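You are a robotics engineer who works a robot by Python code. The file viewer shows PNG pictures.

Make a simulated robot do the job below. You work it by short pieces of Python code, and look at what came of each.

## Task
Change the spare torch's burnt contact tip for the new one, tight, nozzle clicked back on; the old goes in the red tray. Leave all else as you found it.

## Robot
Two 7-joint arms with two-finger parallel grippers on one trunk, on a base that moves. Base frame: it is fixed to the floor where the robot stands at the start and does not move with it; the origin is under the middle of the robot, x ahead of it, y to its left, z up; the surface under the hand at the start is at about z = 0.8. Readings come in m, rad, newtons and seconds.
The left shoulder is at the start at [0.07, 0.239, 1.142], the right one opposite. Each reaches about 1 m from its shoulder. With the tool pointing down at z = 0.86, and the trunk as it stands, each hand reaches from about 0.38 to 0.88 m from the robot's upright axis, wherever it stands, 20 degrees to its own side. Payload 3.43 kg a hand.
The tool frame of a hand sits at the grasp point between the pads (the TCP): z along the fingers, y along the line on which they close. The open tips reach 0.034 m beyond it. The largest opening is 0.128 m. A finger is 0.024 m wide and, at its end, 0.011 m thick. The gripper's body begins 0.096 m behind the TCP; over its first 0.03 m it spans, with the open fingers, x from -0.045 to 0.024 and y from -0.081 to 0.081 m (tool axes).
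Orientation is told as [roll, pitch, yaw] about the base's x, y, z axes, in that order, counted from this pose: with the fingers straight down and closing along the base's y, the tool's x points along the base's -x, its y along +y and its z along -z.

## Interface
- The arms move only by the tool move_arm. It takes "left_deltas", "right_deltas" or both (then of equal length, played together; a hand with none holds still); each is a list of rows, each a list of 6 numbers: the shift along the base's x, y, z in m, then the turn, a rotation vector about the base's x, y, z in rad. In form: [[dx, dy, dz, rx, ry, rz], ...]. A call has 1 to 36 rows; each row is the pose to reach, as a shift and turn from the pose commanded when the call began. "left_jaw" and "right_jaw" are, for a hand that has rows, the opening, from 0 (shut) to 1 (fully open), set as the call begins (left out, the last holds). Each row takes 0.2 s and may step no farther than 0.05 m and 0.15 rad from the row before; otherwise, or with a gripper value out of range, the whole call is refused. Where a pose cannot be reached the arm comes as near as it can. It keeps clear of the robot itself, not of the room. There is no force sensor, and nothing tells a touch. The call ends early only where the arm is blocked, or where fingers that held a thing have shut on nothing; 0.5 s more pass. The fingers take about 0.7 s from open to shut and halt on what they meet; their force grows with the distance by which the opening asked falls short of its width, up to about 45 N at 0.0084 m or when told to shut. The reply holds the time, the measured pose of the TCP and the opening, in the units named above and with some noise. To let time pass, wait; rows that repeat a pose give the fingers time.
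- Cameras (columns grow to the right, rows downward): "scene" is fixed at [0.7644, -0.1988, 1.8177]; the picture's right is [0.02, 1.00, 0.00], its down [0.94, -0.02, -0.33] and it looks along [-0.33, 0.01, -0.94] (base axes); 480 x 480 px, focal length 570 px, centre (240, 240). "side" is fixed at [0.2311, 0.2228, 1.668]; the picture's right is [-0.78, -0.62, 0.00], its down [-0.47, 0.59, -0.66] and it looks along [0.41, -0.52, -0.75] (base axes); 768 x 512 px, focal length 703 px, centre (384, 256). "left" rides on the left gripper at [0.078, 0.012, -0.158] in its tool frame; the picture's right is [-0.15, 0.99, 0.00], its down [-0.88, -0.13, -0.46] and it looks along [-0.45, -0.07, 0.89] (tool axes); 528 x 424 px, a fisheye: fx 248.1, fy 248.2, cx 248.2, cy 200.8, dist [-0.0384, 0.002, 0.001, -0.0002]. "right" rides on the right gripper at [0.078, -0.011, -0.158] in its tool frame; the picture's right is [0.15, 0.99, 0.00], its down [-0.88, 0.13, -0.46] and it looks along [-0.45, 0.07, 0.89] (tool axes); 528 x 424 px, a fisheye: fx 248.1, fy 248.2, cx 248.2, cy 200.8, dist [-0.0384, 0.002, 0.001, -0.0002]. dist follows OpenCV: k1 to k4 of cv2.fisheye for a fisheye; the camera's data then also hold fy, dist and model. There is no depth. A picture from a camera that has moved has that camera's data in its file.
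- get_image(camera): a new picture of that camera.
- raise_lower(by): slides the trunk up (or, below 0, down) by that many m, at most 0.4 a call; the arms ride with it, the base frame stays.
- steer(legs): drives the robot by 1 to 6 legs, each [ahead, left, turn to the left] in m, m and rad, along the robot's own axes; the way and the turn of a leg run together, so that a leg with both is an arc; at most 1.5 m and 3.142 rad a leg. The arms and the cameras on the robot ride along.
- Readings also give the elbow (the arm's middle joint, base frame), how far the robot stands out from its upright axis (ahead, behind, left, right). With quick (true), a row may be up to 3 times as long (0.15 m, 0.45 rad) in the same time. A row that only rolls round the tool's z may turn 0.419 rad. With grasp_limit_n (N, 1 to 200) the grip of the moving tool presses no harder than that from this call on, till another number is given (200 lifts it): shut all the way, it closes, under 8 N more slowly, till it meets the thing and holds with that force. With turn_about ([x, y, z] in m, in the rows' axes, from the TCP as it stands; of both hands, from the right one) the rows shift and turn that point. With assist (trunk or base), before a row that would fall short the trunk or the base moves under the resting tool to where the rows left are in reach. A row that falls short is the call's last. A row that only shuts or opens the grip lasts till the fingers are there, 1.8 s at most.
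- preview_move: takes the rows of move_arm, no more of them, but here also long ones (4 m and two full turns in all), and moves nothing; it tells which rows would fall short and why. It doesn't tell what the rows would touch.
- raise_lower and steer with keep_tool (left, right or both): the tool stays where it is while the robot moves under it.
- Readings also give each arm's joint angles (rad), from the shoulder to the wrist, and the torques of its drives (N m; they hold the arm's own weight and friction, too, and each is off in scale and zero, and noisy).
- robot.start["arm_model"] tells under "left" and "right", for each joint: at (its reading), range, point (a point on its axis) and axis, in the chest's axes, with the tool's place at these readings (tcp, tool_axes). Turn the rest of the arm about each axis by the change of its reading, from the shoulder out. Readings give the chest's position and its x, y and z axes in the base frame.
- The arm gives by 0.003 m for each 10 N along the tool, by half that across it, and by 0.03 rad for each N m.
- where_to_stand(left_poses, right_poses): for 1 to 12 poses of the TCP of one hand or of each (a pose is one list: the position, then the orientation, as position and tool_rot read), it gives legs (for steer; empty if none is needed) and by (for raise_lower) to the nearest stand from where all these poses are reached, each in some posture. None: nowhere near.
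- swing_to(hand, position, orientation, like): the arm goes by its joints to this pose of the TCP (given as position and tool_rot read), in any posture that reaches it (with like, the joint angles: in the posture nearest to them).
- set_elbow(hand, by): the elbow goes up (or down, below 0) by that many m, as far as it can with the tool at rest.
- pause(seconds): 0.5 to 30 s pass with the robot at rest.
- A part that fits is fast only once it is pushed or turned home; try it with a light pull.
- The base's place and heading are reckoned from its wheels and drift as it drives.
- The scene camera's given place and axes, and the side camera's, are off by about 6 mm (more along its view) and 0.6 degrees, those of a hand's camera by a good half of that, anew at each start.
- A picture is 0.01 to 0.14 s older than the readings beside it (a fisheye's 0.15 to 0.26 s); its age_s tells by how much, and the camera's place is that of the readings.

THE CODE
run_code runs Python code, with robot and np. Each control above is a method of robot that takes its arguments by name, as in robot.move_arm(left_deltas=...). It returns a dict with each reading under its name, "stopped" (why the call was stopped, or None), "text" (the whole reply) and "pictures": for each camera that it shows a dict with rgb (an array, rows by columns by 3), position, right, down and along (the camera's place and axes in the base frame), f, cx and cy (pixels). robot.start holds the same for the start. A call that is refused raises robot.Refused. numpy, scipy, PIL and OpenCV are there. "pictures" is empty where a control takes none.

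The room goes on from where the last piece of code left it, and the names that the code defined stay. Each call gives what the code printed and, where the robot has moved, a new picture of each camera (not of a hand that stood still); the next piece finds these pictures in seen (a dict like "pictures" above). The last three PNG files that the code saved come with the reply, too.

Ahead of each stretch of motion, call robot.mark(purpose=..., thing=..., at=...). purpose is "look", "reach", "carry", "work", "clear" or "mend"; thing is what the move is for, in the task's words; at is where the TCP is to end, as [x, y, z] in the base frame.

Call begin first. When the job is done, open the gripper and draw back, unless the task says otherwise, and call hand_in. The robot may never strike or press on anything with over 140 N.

Request:
begin()

```text
The code runs in /workdir/runs/start0.
time_s: 0.0
left_position: [0.5962, 0.037, 1.1537]
left_tool_rot: [0.001, 0.002, -0.001]
left_gripper_width: 0.128
left_joint angles: [1.831, 0.276, -1.272, 1.48, -1.34, 1.951, -1.854]
left_joint torques: [36.15, -1.3, 8.67, -1.83, 0.0, 0.4, 0.12]
left_elbow: [0.4726, 0.3281, 1.2605]
right_position: [0.4194, -0.3124, 1.2297]
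right_tool_rot: [0.002, 0.002, 0.001]
right_gripper_width: 0.1279
right_joint angles: [2.21, 0.976, -1.414, 1.986, -0.915, 2.011, -1.95]
right_joint torques: [19.1, -6.78, 6.8, -2.13, -0.07, -0.15, -0.09]
right_elbow: [0.2798, -0.5778, 1.3076]
trunk travel left (down, up): [-0.623, 0.317]
robot x, y, heading: [0.0009, 0.0014, 0.001]
stands out: [0.646, 0.299, 0.403, 0.654]
chest position: [0.0044, -0.002, 1.1424]
chest axes: [[1.0, 0.0, -0.0039], [0.0, 1.0, 0.0012], [0.0039, -0.0012, 1.0]]
at 0 s; pictures: scene, right, left, side
```

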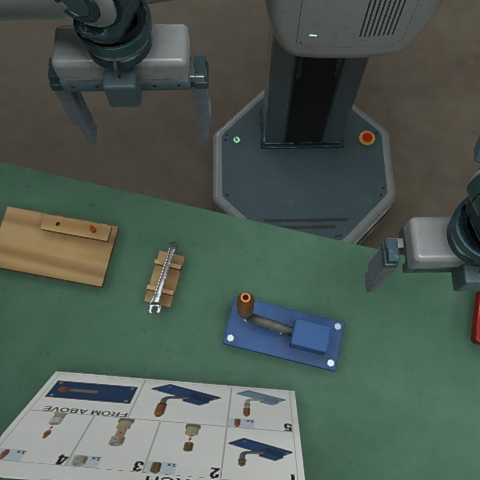

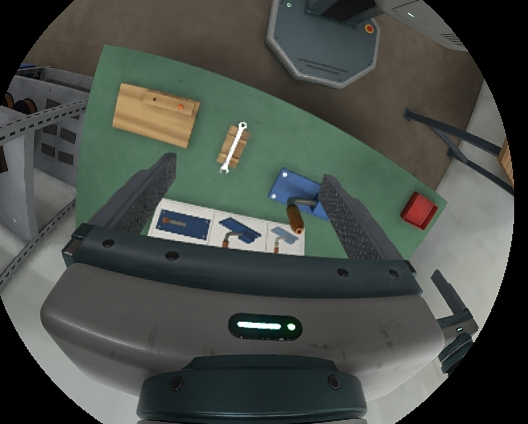

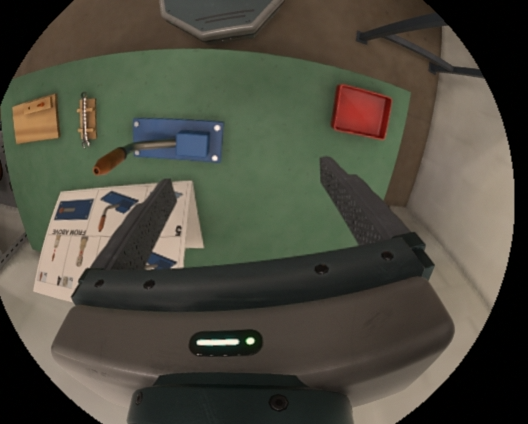

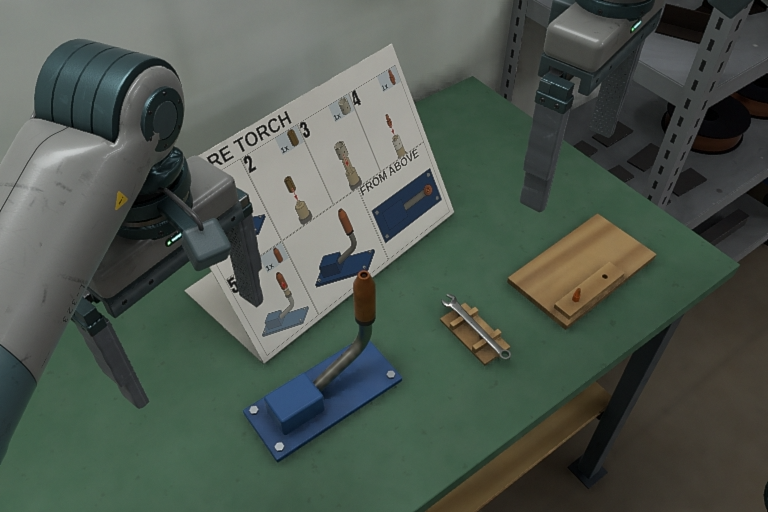

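```python
from PIL import Image
import cv2, json
P=robot.start['pictures']
for k,v in P.items():
    print(k,{a:b for a,b in v.items() if a!='rgb'})
print({k:v for k,v in robot.start.items() if k not in('pictures','text')})
def crop(img,box,s,name):
    im=Image.fromarray(img).crop(box)
    im=im.resize((int(im.width*s),int(im.height*s)),Image.LANCZOS); im.save(name)
crop(P['side']['rgb'],(180,30,470,370),3.5,'a.png')
im=Image.fromarray(P['scene']['rgb']).crop((0,360,320,480)).rotate(180); im.resize((1280,480),Image.LANCZOS).save('b.png')
crop(P['side']['rgb'],(420,200,680,380),4.5,'c.png')
```

```text
scene {'position': array([ 0.7644, -0.1988,  1.8177]), 'right': array([0.0159, 0.9999, 0.    ]), 'down': array([ 0.9447, -0.0151, -0.3275]), 'along': array([-0.3274,  0.0052, -0.9449]), 'f': 570.0, 'cx': 240.0, 'cy': 240.0, 'age_s': 0.097}
right {'position': array([ 0.3428, -0.3238,  1.3878]), 'right': array([-1.456e-01,  9.894e-01, -8.000e-04]), 'down': array([0.8811, 0.1301, 0.4547]), 'along': array([ 0.4499,  0.0656, -0.8907]), 'f': 248.1, 'cx': 248.2, 'cy': 200.8, 'fy': 248.2, 'dist': array([-0.0384,  0.002 ,  0.001 , -0.0002]), 'model': 'fisheye', 'age_s': 0.22}
left {'position': array([0.5186, 0.0468, 1.3124]), 'right': array([1.457e-01, 9.893e-01, 5.000e-04]), 'down': array([ 0.8812, -0.1301,  0.4545]), 'along': array([ 0.4498, -0.0658, -0.8907]), 'f': 248.1, 'cx': 248.2, 'cy': 200.8, 'fy': 248.2, 'dist': array([-0.0384,  0.002 ,  0.001 , -0.0002]), 'model': 'fisheye', 'age_s': 0.212}
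side {'position': array([0.2311, 0.2228, 1.668 ]), 'right': array([-0.7842, -0.6205,  0.    ]), 'down': array([-0.4674,  0.5906, -0.6578]), 'along': array([ 0.4082, -0.5159, -0.7532]), 'f': 703.4, 'cx': 384.0, 'cy': 256.0, 'age_s': 0.065}
{'stopped': None, 'time_s': 0.0, 'left_position': [0.5962, 0.037, 1.1537], 'left_tool_rot': [0.001, 0.002, -0.001], 'left_gripper_width': 0.128, 'left_joint angles': [1.831, 0.276, -1.272, 1.48, -1.34, 1.951, -1.854], 'left_joint torques': [36.15, -1.3, 8.67, -1.83, 0.0, 0.4, 0.12], 'left_elbow': [0.4726, 0.3281, 1.2605], 'right_position': [0.4194, -0.3124, 1.2297], 'right_tool_rot': [0.002, 0.002, 0.001], 'right_gripper_width': 0.1279, 'right_joint angles': [2.21, 0.976, -1.414, 1.986, -0.915, 2.011, -1.95], 'right_joint torques': [19.1, -6.78, 6.8, -2.13, -0.07, -0.15, -0.09], 'right_elbow': [0.2798, -0.5778, 1.3076], 'trunk travel left (down, up)': [-0.623, 0.317], 'robot x, y, heading': [0.0009, 0.0014, 0.001], 'stands out': [0.646, 0.299, 0.403, 0.654], 'chest position': [0.0044, -0.002, 1.1424], 'chest axes': [[1.0, 0.0, -0.0039], [0.0, 1.0, 0.0012], [0.0039, -0.0012, 1.0]], 'arm_model': {'left': {'at': [1.8312, 0.27559, -1.27235, 1.48021, -1.34024, 1.95093, -1.85424], 'range': [[-1.15192, 2.96706], [-0.40143, 2.56563], [-2.56563, 2.56563], [0.03491, 2.51327], [-2.86234, 2.86234], [-2.00713, 2.00713], [-3.00197, 3.00197]], 'point': [[0.0655, 0.1647, 0.0004], [0.0655, 0.2408, 0.0003], [0.1849, 0.2758, 0.0326], [0.4691, 0.3275, 0.1194], [0.5265, 0.2431, 0.1668], [0.5855, 0.0392, 0.2525], [0.5859, 0.0391, 0.1975]], 'axis': [[0.0, -1.0, 0.0012], [-0.2612, 0.0012, 0.9653], [-0.9289, -0.2723, -0.2511], [0.3269, -0.2841, -0.9013], [-0.2575, 0.8909, -0.3742], [0.9599, 0.2801, 0.0063], [-0.007, 0.0014, 1.0]], 'slides': [False, False, False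, False, False, False, False], 'tcp': [0.5871, 0.0388, 0.0165], 'tool_axes': [[-1.0, -0.0006, -0.007], [-0.0006, 1.0, -0.0014], [0.007, -0.0014, -1.0]]}, 'right': {'at': [2.20994, 0.97529, -1.41337, 1.98653, -0.9149, 2.0101, -1.94866], 'range': [[-1.15192, 2.96706], [-0.40143, 2.56563], [-2.56563, 2.56563], [0.03491, 2.51327], [-2.86234, 2.86234], [-2.00713, 2.00713], [-3.00197, 3.00197]], 'point': [[0.0655, -0.1619, 0.0008], [0.0655, -0.2381, 0.0009], [0.1232, -0.3444, 0.0443], [0.2761, -0.5745, 0.1655], [0.3325, -0.5012, 0.2296], [0.4084, -0.3086, 0.3272], [0.4087, -0.3086, 0.2722]], 'axis': [[0.0, -1.0, 0.0012], [0.5997, -0.001, -0.8002], [0.4488, -0.8275, 0.3374], [-0.6962, -0.0871, 0.7126], [0.3312, 0.8417, 0.4265], [-0.9293, 0.3692, -0.0069], [0.0069, -0.0013, -1.0]], 'slides': [False, False, False, False, False, False, False], 'tcp': [0.41, -0.3089, 0.0913], 'tool_axes': [[-1.0, 0.0003, -0.0069], [0.0003, 1.0, -0.0013], [0.0069, -0.0013, -1.0]]}}}
at 0 s; pictures: a.png, b.png, c.png
```

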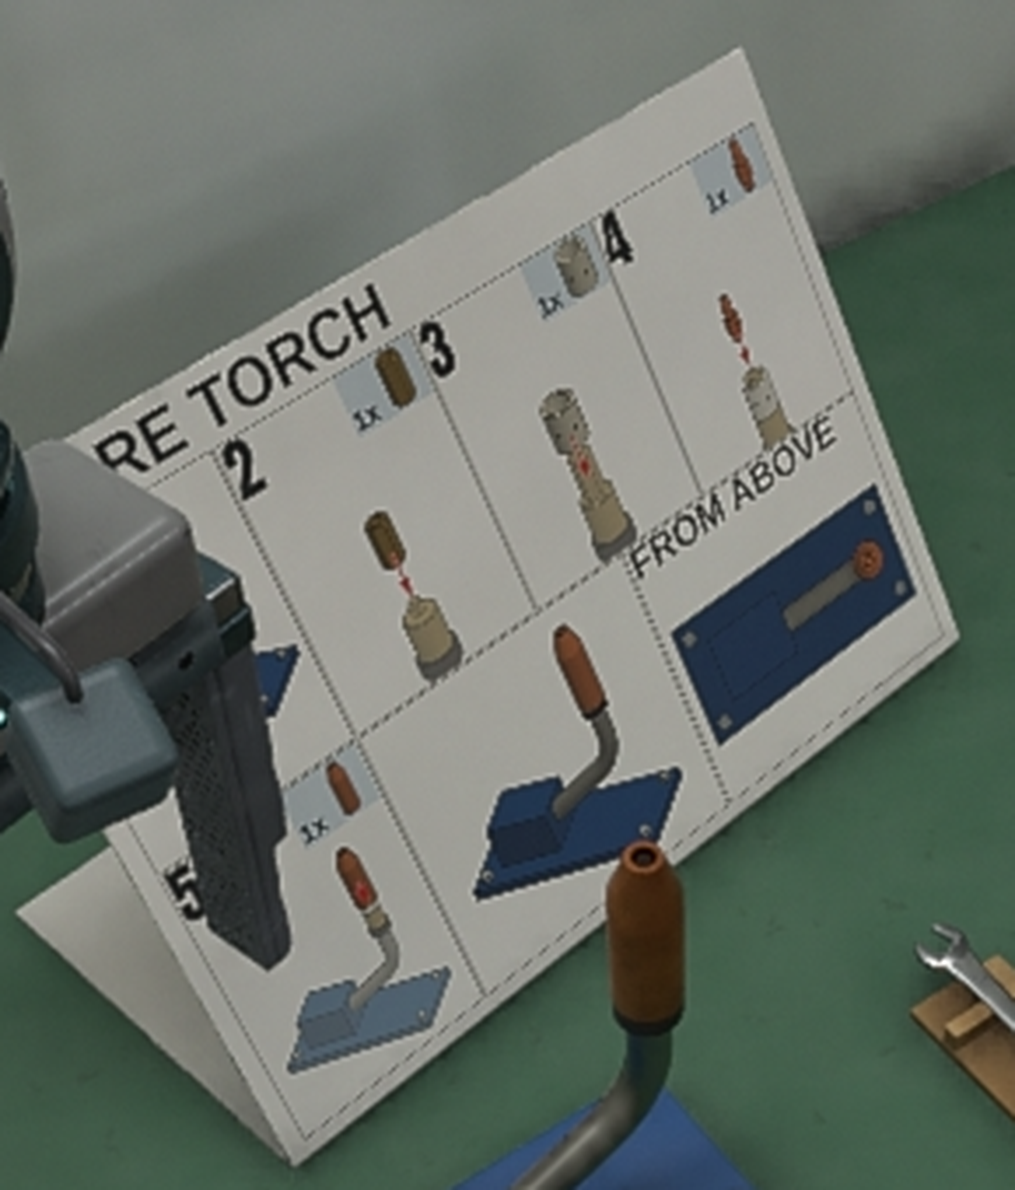

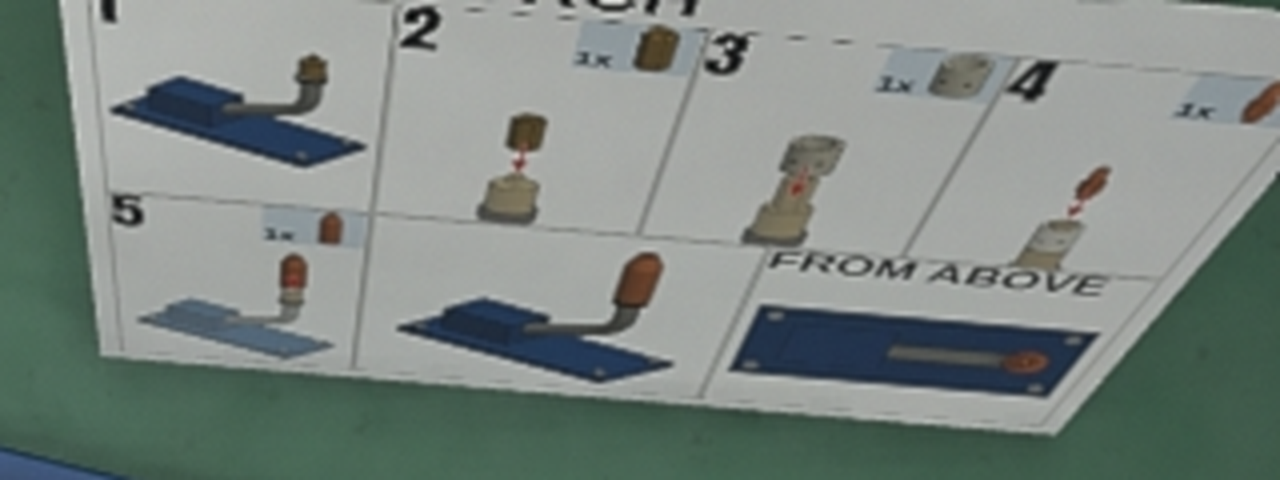

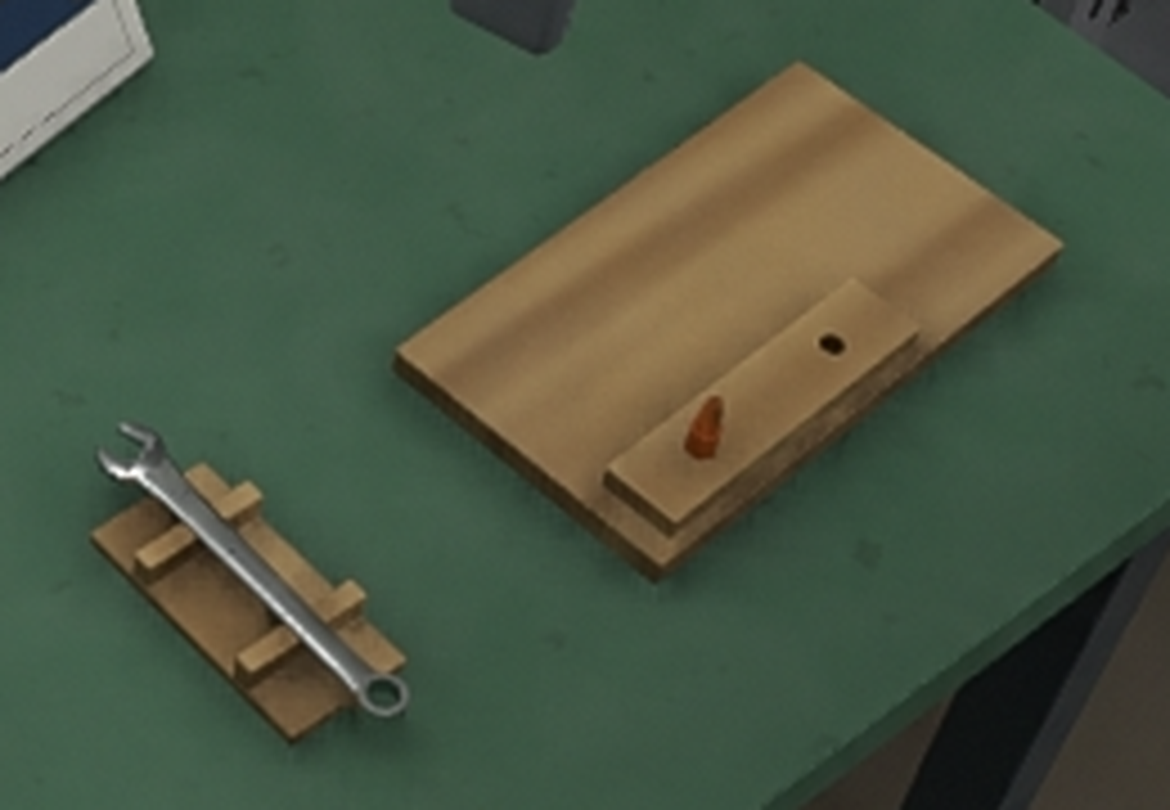

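```python
import time, pickle
r=robot.get_image(camera='side')
print({k:v for k,v in r.items() if k not in('pictures',)})
print({a:b for a,b in r['pictures']['side'].items() if a!='rgb'})
def avg(cam,n=8):
    ims=[];meta=[]
    for i in range(n):
        r=robot.get_image(camera=cam); p=r['pictures'][cam]
        ims.append(p['rgb'].astype(np.float32)); meta.append(p)
    out=dict(meta[-1]); out['rgbf']=np.mean(ims,0); out['rgb']=np.clip(out['rgbf']+.5,0,255).astype(np.uint8)
    for k in('position','right','down','along'): out[k]=np.mean([m[k] for m in meta],0)
    out['sd']=float(np.std(ims,0).mean()); out['psd']=np.std([m['position'] for m in meta],0)
    out['cam']=cam
    return out
t=time.time()
S0={c:avg(c) for c in('scene','side','left','right')}
print(time.time()-t,[(c,S0[c]['sd'],S0[c]['psd']) for c in S0])
crop(S0['scene']['rgb'],(130,225,360,385),5,'a.png')
crop(S0['side']['rgb'],(230,255,420,470),5,'b.png')
crop(S0['right']['rgb'],(100,70,340,250),5,'c.png')
```

```text
{'stopped': None, 'text': 'taken', 'taken': ''}
{'position': array([0.2311, 0.2228, 1.668 ]), 'right': array([-0.7842, -0.6205,  0.    ]), 'down': array([-0.4674,  0.5906, -0.6578]), 'along': array([ 0.4082, -0.5159, -0.7532]), 'f': 703.4, 'cx': 384.0, 'cy': 256.0, 'age_s': 0.065}
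9.479023456573486 [('scene', 0.6910592317581177, array([1.11022302e-16, 2.77555756e-17, 0.00000000e+00])), ('side', 0.6902616024017334, array([2.77555756e-17, 5.55111512e-17, 2.22044605e-16])), ('left', 5.111525535583496, array([1.11022302e-16, 0.00000000e+00, 0.00000000e+00])), ('right', 2.6984708309173584, array([0.00000000e+00, 5.55111512e-17, 2.22044605e-16]))]
at 0 s; pictures: a.png, b.png, c.png
```

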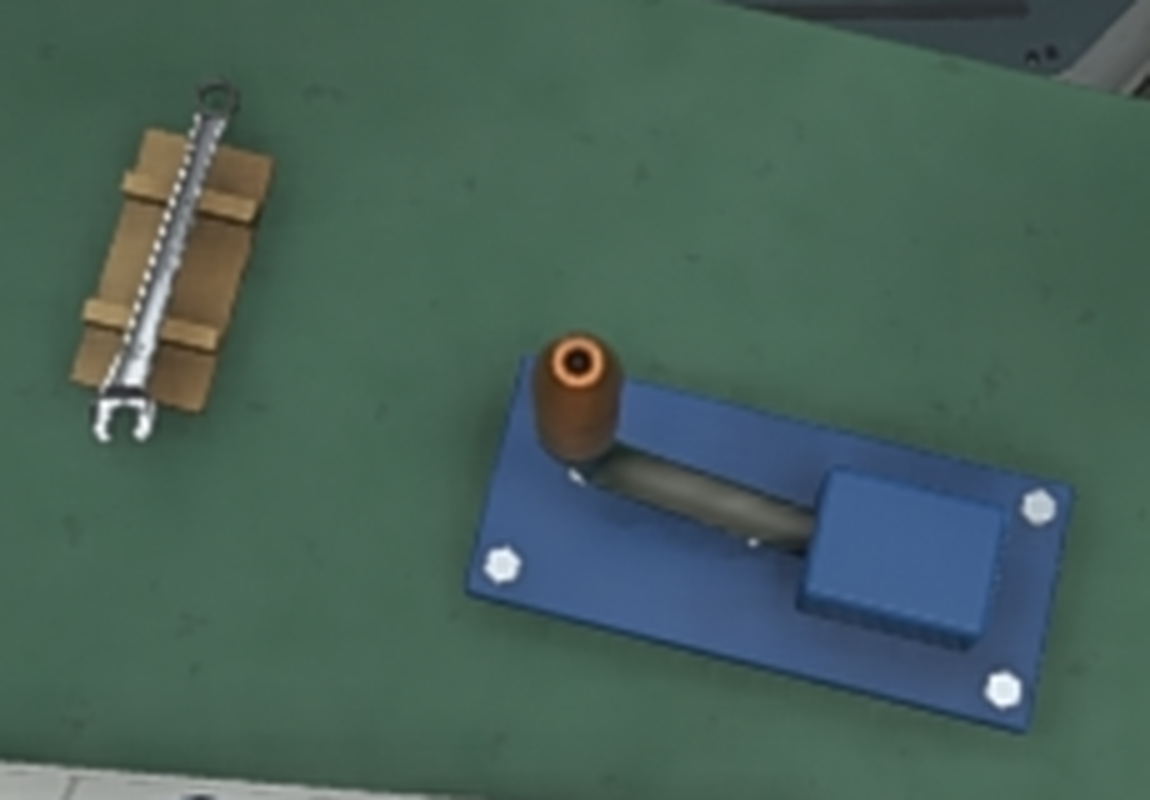

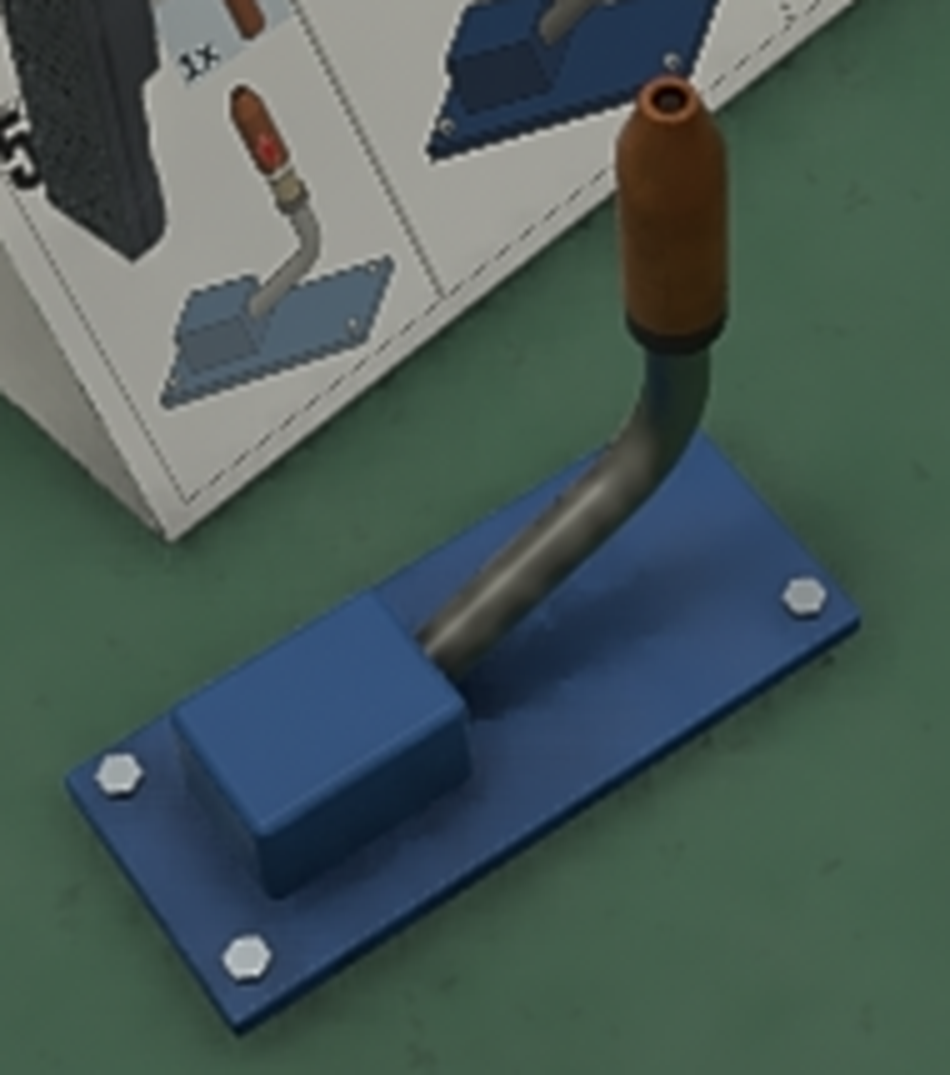

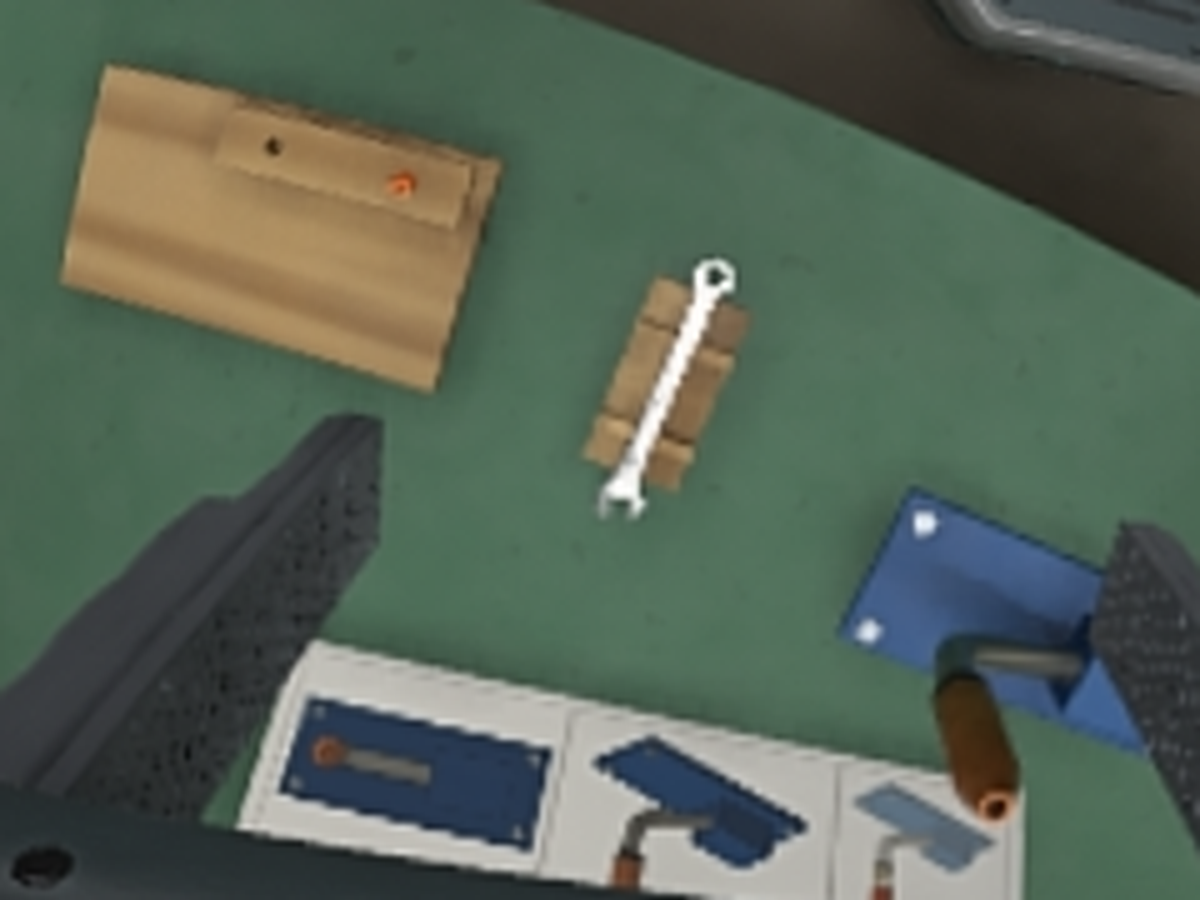

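```python
crop(S0['scene']['rgb'],(0,195,200,325),6,'a.png')
crop(S0['left']['rgb'],(0,80,240,200),5,'b.png')
crop(S0['side']['rgb'],(430,205,670,375),5,'c.png')
```

```text
at 0 s; pictures: a.png, b.png, c.png
```

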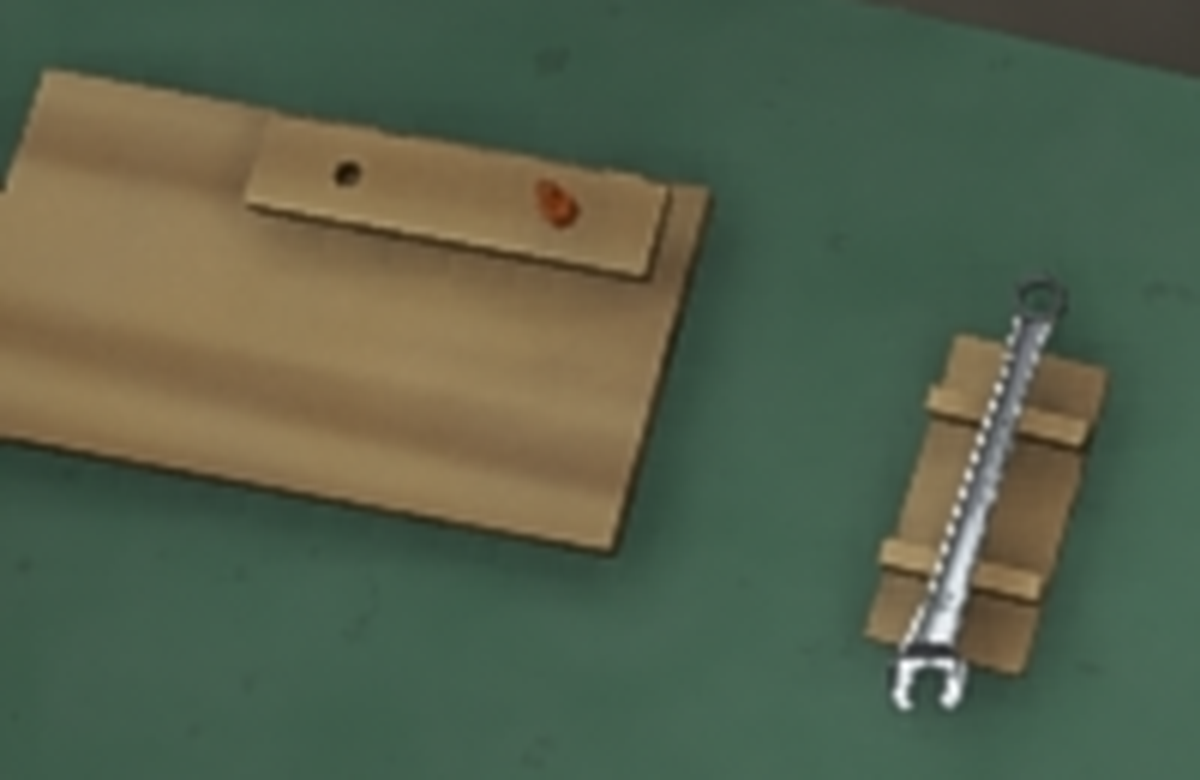

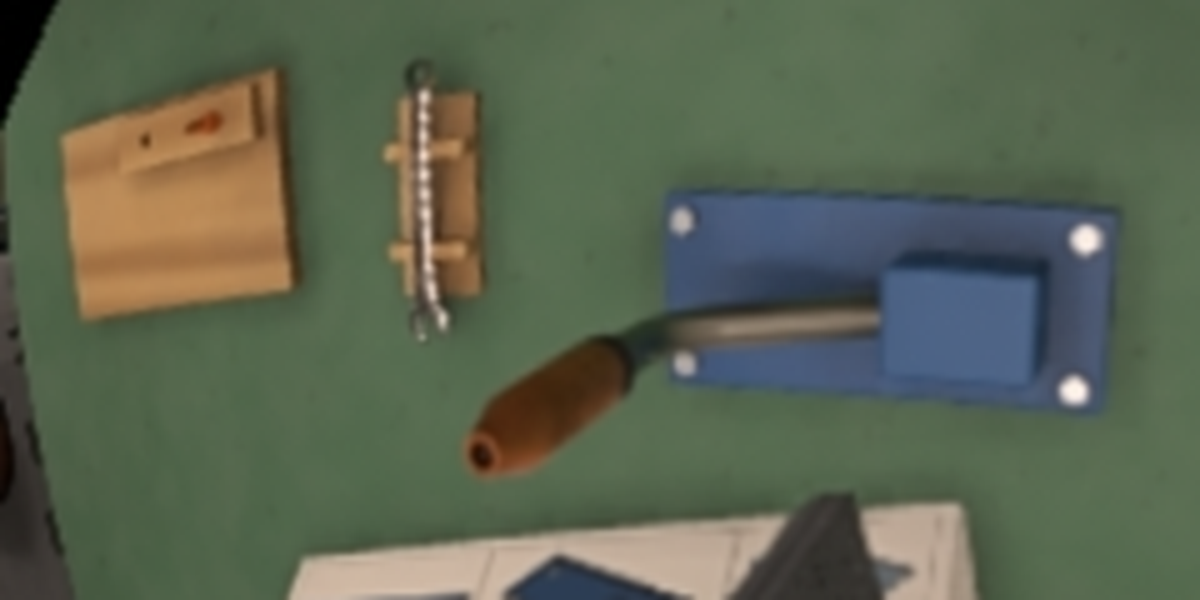

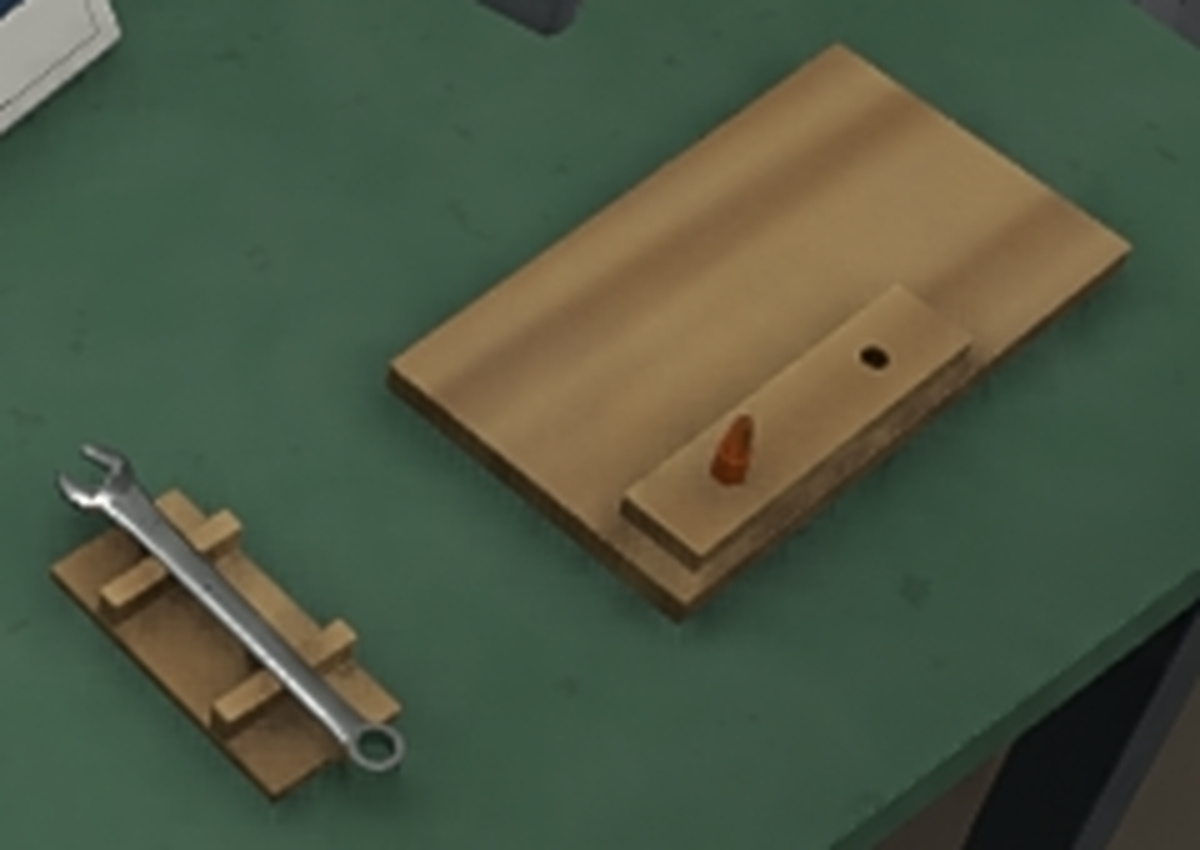

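```python
from scipy.spatial.transform import Rotation as Rot
from scipy.optimize import least_squares
np.set_printoptions(precision=4,suppress=True,linewidth=160)
R0=np.diag([-1.,1,-1])
def toolR(rpy): return Rot.from_euler('xyz',rpy).as_matrix()@R0
def rpy_of(R): return Rot.from_matrix(R@R0.T).as_euler('xyz')
VIEWS={c+'0':S0[c] for c in S0}
CAL={c:np.zeros(6) for c in S0}
VCORR={}
def campose(v,cal=None,vc=None):
    c=(CAL if cal is None else cal)[v['cam']]
    R=np.stack([v['right'],v['down'],v['along']],1)
    U,_,Vt=np.linalg.svd(R);R=U@Vt
    p=v['position']+R@c[:3]; R=R@Rot.from_rotvec(c[3:]).as_matrix()
    if vc is None: vc=v.get('vc')
    if vc is not None:
        p=p+vc[:3]; R=Rot.from_rotvec(vc[3:]).as_matrix()@R
    return p,R
def projc(v,Xc):
    if v.get('model')=='fisheye':
        r=np.hypot(Xc[...,0],Xc[...,1])+1e-12; th=np.arctan2(r,Xc[...,2]);k=v['dist']
        td=th*(1+k[0]*th**2+k[1]*th**4+k[2]*th**6+k[3]*th**8)
        return np.stack([v['cx']+v['f']*td*Xc[...,0]/r,v['cy']+v['fy']*td*Xc[...,1]/r],-1)
    return np.stack([v['cx']+v['f']*Xc[...,0]/Xc[...,2],v['cy']+v['f']*Xc[...,1]/Xc[...,2]],-1)
def proj(v,X,cal=None,vc=None):
    p,R=campose(v,cal,vc); return projc(v,(np.asarray(X,float)-p)@R)
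def rayc(v,uv):
    x=(uv[0]-v['cx'])/v['f'];y=(uv[1]-v['cy'])/v.get('fy',v['f'])
    if v.get('model')=='fisheye':
        td=np.hypot(x,y);th=td;k=v['dist']
        for i in range(20): th=td/(1+k[0]*th**2+k[1]*th**4+k[2]*th**6+k[3]*th**8)
        return np.array([np.sin(th)*x/td,np.sin(th)*y/td,np.cos(th)])
    d=np.array([x,y,1]);return d/np.linalg.norm(d)
def ray(v,uv):
    p,R=campose(v);return p,R@rayc(v,uv)
def onz(v,uv,z):
    p,d=ray(v,uv);return p+d*(z-p[2])/d[2]
def tri(obs):
    A=np.zeros((3,3));b=np.zeros(3)
    for vn,uv in obs:
        p,d=ray(VIEWS[vn],uv);M=np.eye(3)-np.outer(d,d);A+=M;b+=M@p
    return np.linalg.solve(A,b)
OBS={}
def add(vn,o,s,pts,sd=0.4):
    for k,(x,y) in pts.items(): OBS[(vn,k)]=(np.array([o[0]+x/s,o[1]+y/s]),sd)
add('scene0',(130,225),5,dict(bB=(502,565),bC=(1038,507),bD=(1002,689),nz=(577,361),ring=(217,100)))
add('side0',(230,255),5,dict(bA=(804,596),bC=(246,957),bD=(119,774),nz=(668,99)))
add('right0',(100,70),5,dict(bA=(924,523),bB=(868,631),nz=(995,805),ring=(715,276),hole=(274,146),K1=(107,65),K2=(500,160),K3=(435,392),K4=(62,281),tt=(399,186)))
add('left0',(0,80),5,dict(bA=(681,220),bB=(684,363),bC=(1085,239),bD=(1073,390),nz=(482,454),ring=(420,74),hole=(146,140),K1=(62,136),K2=(277,68),K3=(292,288),K4=(84,320)))
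add('scene0',(0,195),6,dict(K1=(45,69),K2=(710,187),K3=(613,549),hole=(347,173),tt=(545,189)))
add('side0',(430,205),5,dict(K4=(838,43),K1=(1132,246),K2=(682,606),K3=(389,366),hole=(874,357),ring=(376,746),tt=(745,420)))
PTS={}
def BA(verbose=True):
    names=sorted({k for _,k in OBS}); names=[n for n in names if sum(1 for _,k in OBS if k==n)>1]
    X0=np.array([tri([(vn,o[0]) for (vn,k),o in OBS.items() if k==n]) for n in names])
    cams=list(CAL)
    sig={c:(np.array([.004,.004,.008,.007,.007,.007]) if c in('scene','side') else np.array([.0025,.0025,.004,.004,.004,.004])) for c in cams}
    keys=[k for k in OBS if k[1] in names]
    def f(x):
        cal={c:x[6*i:6*i+6] for i,c in enumerate(cams)};X=x[24:].reshape(-1,3)
        r=[(proj(VIEWS[vn],X[names.index(k)],cal)-OBS[(vn,k)][0])/OBS[(vn,k)][1] for vn,k in keys]
        return np.concatenate(r+[cal[c]/sig[c] for c in cams])
    s=least_squares(f,np.concatenate([CAL[c] for c in cams]+[X0.ravel()]),x_scale=1e-3)
    cov=np.linalg.inv(s.jac.T@s.jac);sd=np.sqrt(np.diag(cov))
    for i,c in enumerate(cams): CAL[c]=s.x[6*i:6*i+6]; print(c,CAL[c],sd[6*i:6*i+6])
    for i,n in enumerate(names): PTS[n]=s.x[24+3*i:27+3*i]; print(n,PTS[n],sd[24+3*i:27+3*i])
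    res=s.fun[:2*len(keys)].reshape(-1,2);print('rms',np.sqrt((res**2).mean()),[(k,r) for k,r in zip(keys,res) if abs(r).max()>2])
BA()
```

```text
scene [-0.0009  0.0045 -0.0067 -0.0084 -0.0036 -0.0003] [0.0029 0.003  0.0046 0.0036 0.0032 0.0036]
side [ 0.0035 -0.0004  0.0166 -0.0014  0.0005 -0.0019] [0.0027 0.0029 0.0042 0.0034 0.0031 0.0031]
left [ 0.0017 -0.0022 -0.0014  0.0003  0.0001  0.0011] [0.0021 0.0019 0.0027 0.0031 0.0032 0.0026]
right [ 0.0001  0.0011 -0.0031 -0.0003 -0.0008  0.0025] [0.0022 0.002  0.0028 0.0033 0.0033 0.0026]
K1 [ 0.3539 -0.6436  0.8072] [0.0028 0.0054 0.0067]
K2 [ 0.3976 -0.4288  0.8063] [0.0025 0.0035 0.006 ]
K3 [ 0.5143 -0.4518  0.8078] [0.0026 0.0037 0.006 ]
K4 [ 0.4706 -0.6683  0.806 ] [0.0029 0.0065 0.0075]
bA [ 0.5485 -0.2008  0.8115] [0.0026 0.0024 0.0056]
bB [ 0.6125 -0.2179  0.8114] [0.0028 0.0025 0.0057]
bC [ 0.5949 -0.0266  0.8109] [0.0027 0.0023 0.0058]
bD [ 0.6584 -0.0436  0.8105] [0.003  0.0023 0.0058]
hole [ 0.3952 -0.54    0.8183] [0.0026 0.0044 0.0062]
nz [ 0.585  -0.1918  1.0093] [0.0023 0.0021 0.0038]
ring [ 0.4398 -0.3221  0.8186] [0.0024 0.0028 0.0056]
tt [ 0.4094 -0.4705  0.8437] [0.0025 0.0038 0.0058]
rms 0.5322380019972307 [(('right0', 'tt'), array([-2.0319,  0.4748]))]
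at 0 s; pictures: none, as the robot has not moved
```

```python
from PIL import ImageDraw
def circ(c,r,n=48,ax=None,ph=0):
    t=np.linspace(0,2*np.pi,n+1)+ph;P=np.stack([np.cos(t),np.sin(t),0*t],1)*r
    if ax is not None: P=P@ax.T
    return np.asarray(c)+P
def over(v,box,s,lines=(),name=None,gain=1,gamma=1,grid=0,interp=Image.BICUBIC):
    a=v.get('rgbf',v['rgb']).astype(np.float32)
    box=[int(round(b)) for b in box]
    a=np.clip(255*(np.clip(a*gain,0,None)/255)**gamma,0,255).astype(np.uint8)
    im=Image.fromarray(a).crop(box); im=im.resize((int(im.width*s),int(im.height*s)),interp)
    d=ImageDraw.Draw(im)
    for L in lines:
        col=(0,255,255)
        if isinstance(L,tuple): L,col=L
        uv=(proj(v,np.atleast_2d(L))-box[:2])*s
        if len(uv)==1:
            x,y=uv[0];d.line([x-5,y,x+5,y],fill=col);d.line([x,y-5,x,y+5],fill=col)
        else: d.line([tuple(p) for p in uv],fill=col)
    if name: im.save(name)
    return im
def around(v,X,h,s,lines=(),name=None,**k):
    u=np.round(proj(v,X)).astype(int);hx,hy=(h,h) if np.isscalar(h) else h
    box=(u[0]-hx,u[1]-hy,u[0]+hx,u[1]+hy);print(v['cam'],'origin',(int(box[0]),int(box[1])),'s',s)
    return over(v,box,s,lines,name,**k)
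def row(ims,name):
    W=sum(i.width for i in ims);H=max(i.height for i in ims);o=Image.new('RGB',(W,H));x=0
    for i in ims:o.paste(i,(x,0));x+=i.width
    if name:o.save(name)
    return o
nz=PTS['nz'];ez=np.array([0,0,1.])
L=[circ(nz,.008),circ(nz-.02*ez,.0135),circ(nz-.075*ez,.0135)]
row([around(S0[c],nz-.04*ez,35,9,L) for c in('scene','side')],'a.png')
row([around(S0[c],nz-.04*ez,35,9,L) for c in('left','right')],'b.png')
crop(S0['side']['rgb'],(320,55,420,195),8,'c.png')
for uv in [(339,84),(391,97),(386,137),(331,126)]: print(onz(S0['left'],uv,0.83))
print(onz(S0['scene'],(472,340),.83))
for uv in [(265,363),(454,212),(186,291)]: print(onz(S0['side'],uv,0.80))
```

```text
scene origin (210, 268) s 9
side origin (329, 260) s 9
left origin (74, 127) s 9
right origin (261, 185) s 9
[0.5296 0.2292 0.83  ]
[0.5571 0.354  0.83  ]
[0.6479 0.3384 0.83  ]
[0.6162 0.2043 0.83  ]
[0.6253 0.2011 0.83  ]
[ 0.7044 -0.1092  0.8   ]
[ 0.6658 -0.5254  0.8   ]
[ 0.8923 -0.1263  0.8   ]
at 0 s; pictures: a.png, b.png, c.png
```

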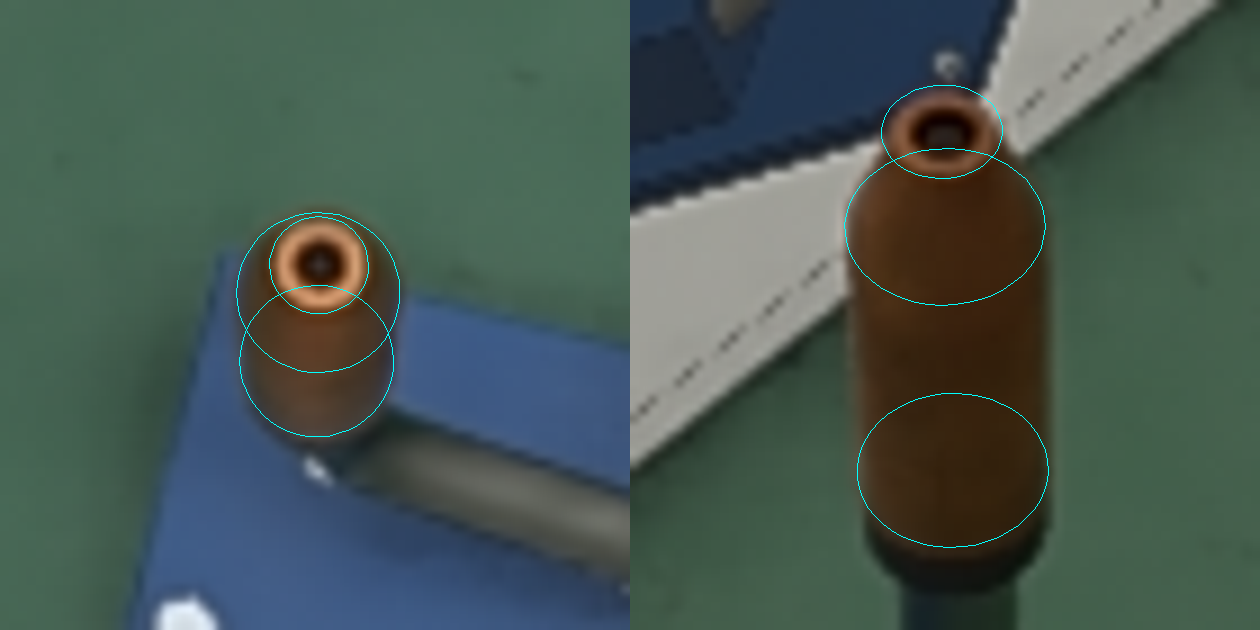

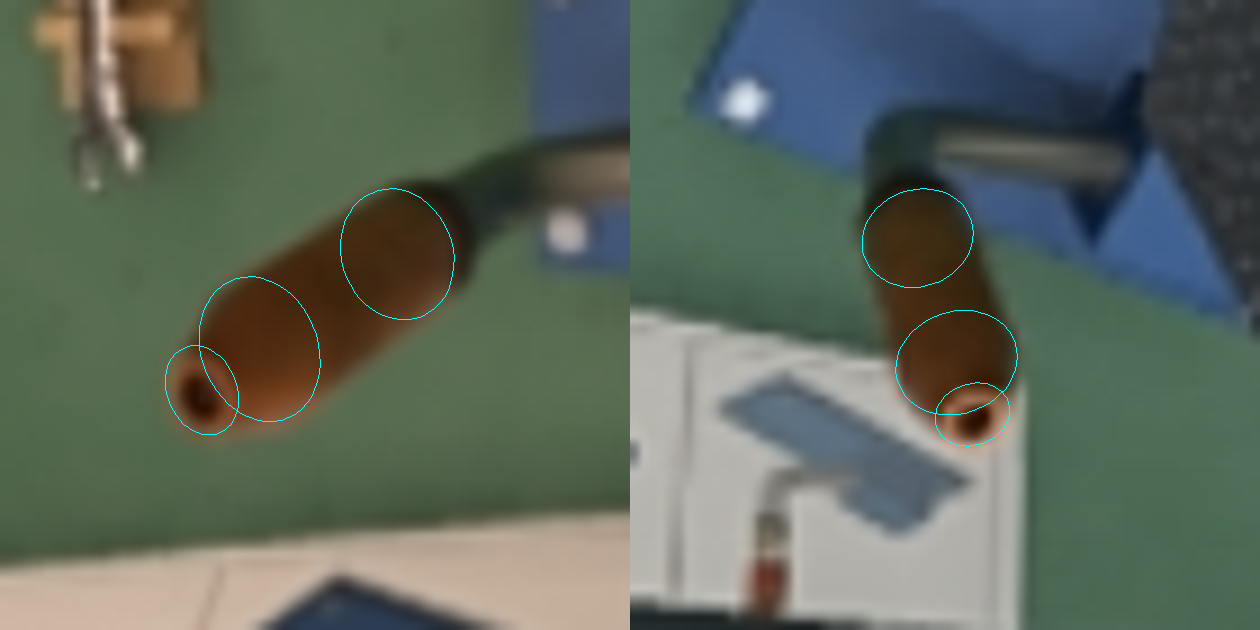

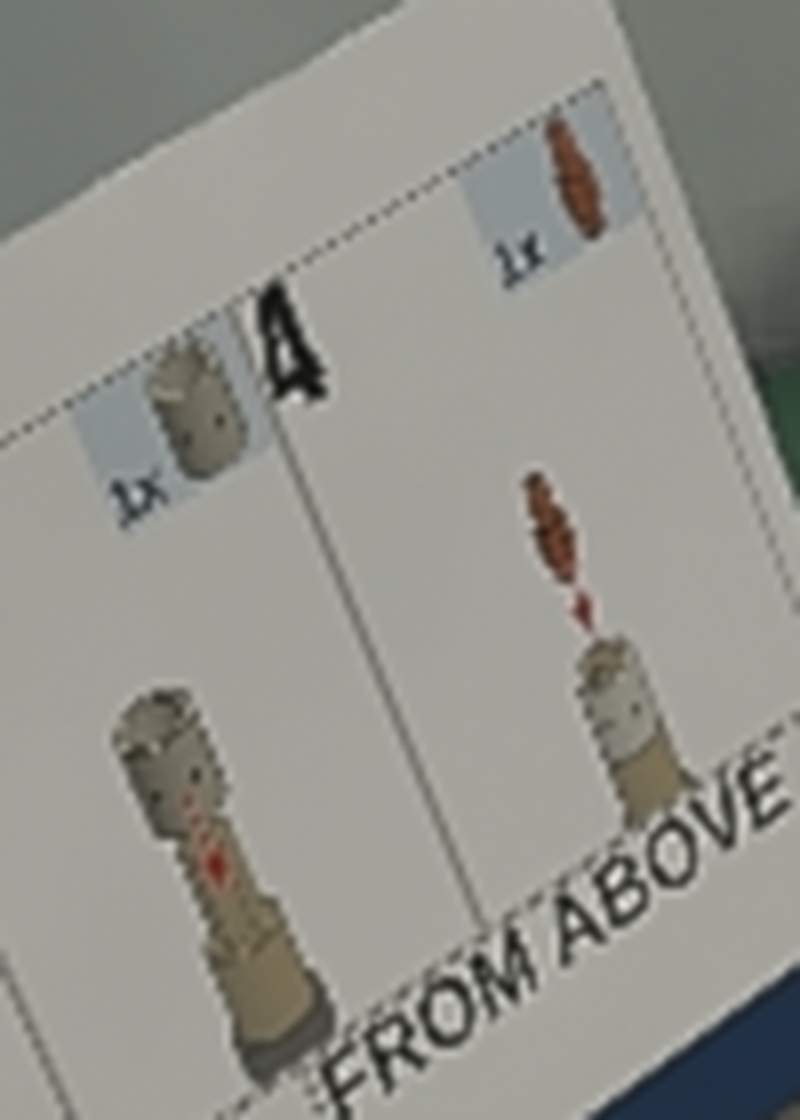

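```python
def Rz(a): return Rot.from_rotvec([0,0,a]).as_matrix()
CMD={'left':[np.array(robot.start['left_position']),R0.copy()],'right':[np.array(robot.start['right_position']),R0.copy()]}
def delta(h,p,R): return list(map(float,np.concatenate([np.asarray(p)-CMD[h][0],Rot.from_matrix(R@CMD[h][1].T).as_rotvec()])))
def prev(h,poses):
    r=robot.preview_move(**{h+'_deltas':[delta(h,p,Rz(y)@R0 if np.isscalar(y) else y) for p,y in poses]});print(r['text']);return r
r=prev('left',[((.585,-.192,1.08),-.5),((.585,-.192,.985),-.5),((.585,-.192,1.09),-.5)])
print(r)
r=prev('left',[((.585,-.192,1.08),0),((.585,-.192,.985),0),((.585,-.192,1.09),0)])
r=prev('right',[((.5,-.34,.95),-.25),((.5,-.34,.845),-.25),((.5,-.34,1.08),-.25),((.585,-.192,1.08),0),((.585,-.192,1.02),0),((.585,-.192,1.08),0),((.585,.28,1.0),.8),((.585,.28,.87),.8)])
```

```text
every row is in reach
{'stopped': None, 'text': 'every row is in reach', 'every row is in reach': '', 'pictures': {}}
every row is in reach
right hand would fall short: row 7, 8 (row 7: the arm would meet the other arm; short by 0.374 m and 0.628 rad; no clear posture reaches the last pose from here; it does with the base 0.1 m ahead and 0.0 to the left; it does with the tool turned by [0.262, 0.0, 0.0] rad about the base axes; with assist the robot looks for a place from which the rows are in reach)
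at 0 s; pictures: scene, side
```

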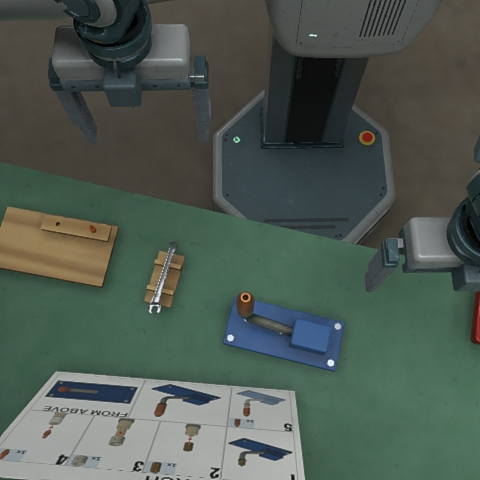

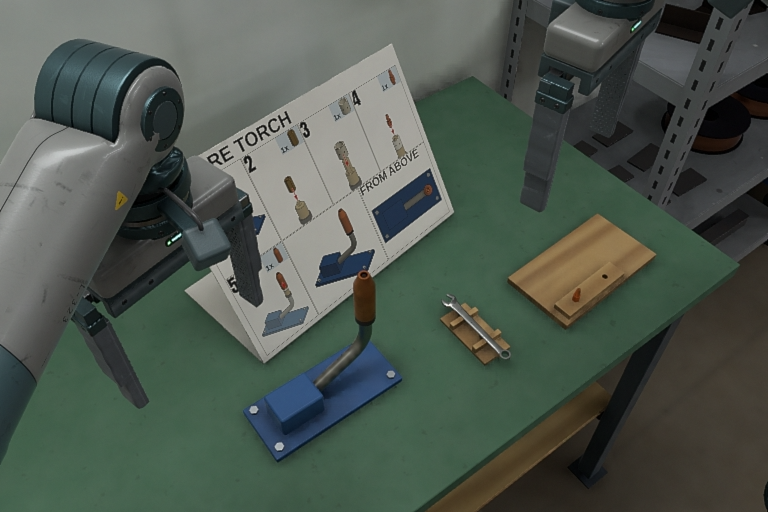

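```python
for uv in [(414,205),(432,130),(438,80),(441,30),(361,39),(434,68)]: print(uv,onz(S0['left'],uv,0.0))
for uv in [(410,93),(388,200),(200,50)]: print(uv,onz(S0['left'],uv,0.8))
over(S0['left'],(0,0,528,424),2.2,name='a.png');over(S0['right'],(0,0,528,424),2.2,name='b.png')
print(tri([('side0',(392,44))]+[('left0',(34,291))]))
```

```text
(414, 205) [1.3901 1.1394 0.    ]
(432, 130) [0.8367 1.236  0.    ]
(438, 80) [0.4895 1.3002 0.    ]
(441, 30) [0.1168 1.3936 0.    ]
(361, 39) [0.2837 0.711  0.    ]
(434, 68) [0.4107 1.2677 0.    ]
(410, 93) [0.5477 0.4328 0.8   ]
(388, 200) [0.827  0.3762 0.8   ]
(200, 50) [ 0.4238 -0.035   0.8   ]
[ 0.8189 -0.5444  1.0556]
at 0 s; pictures: a.png, b.png
```

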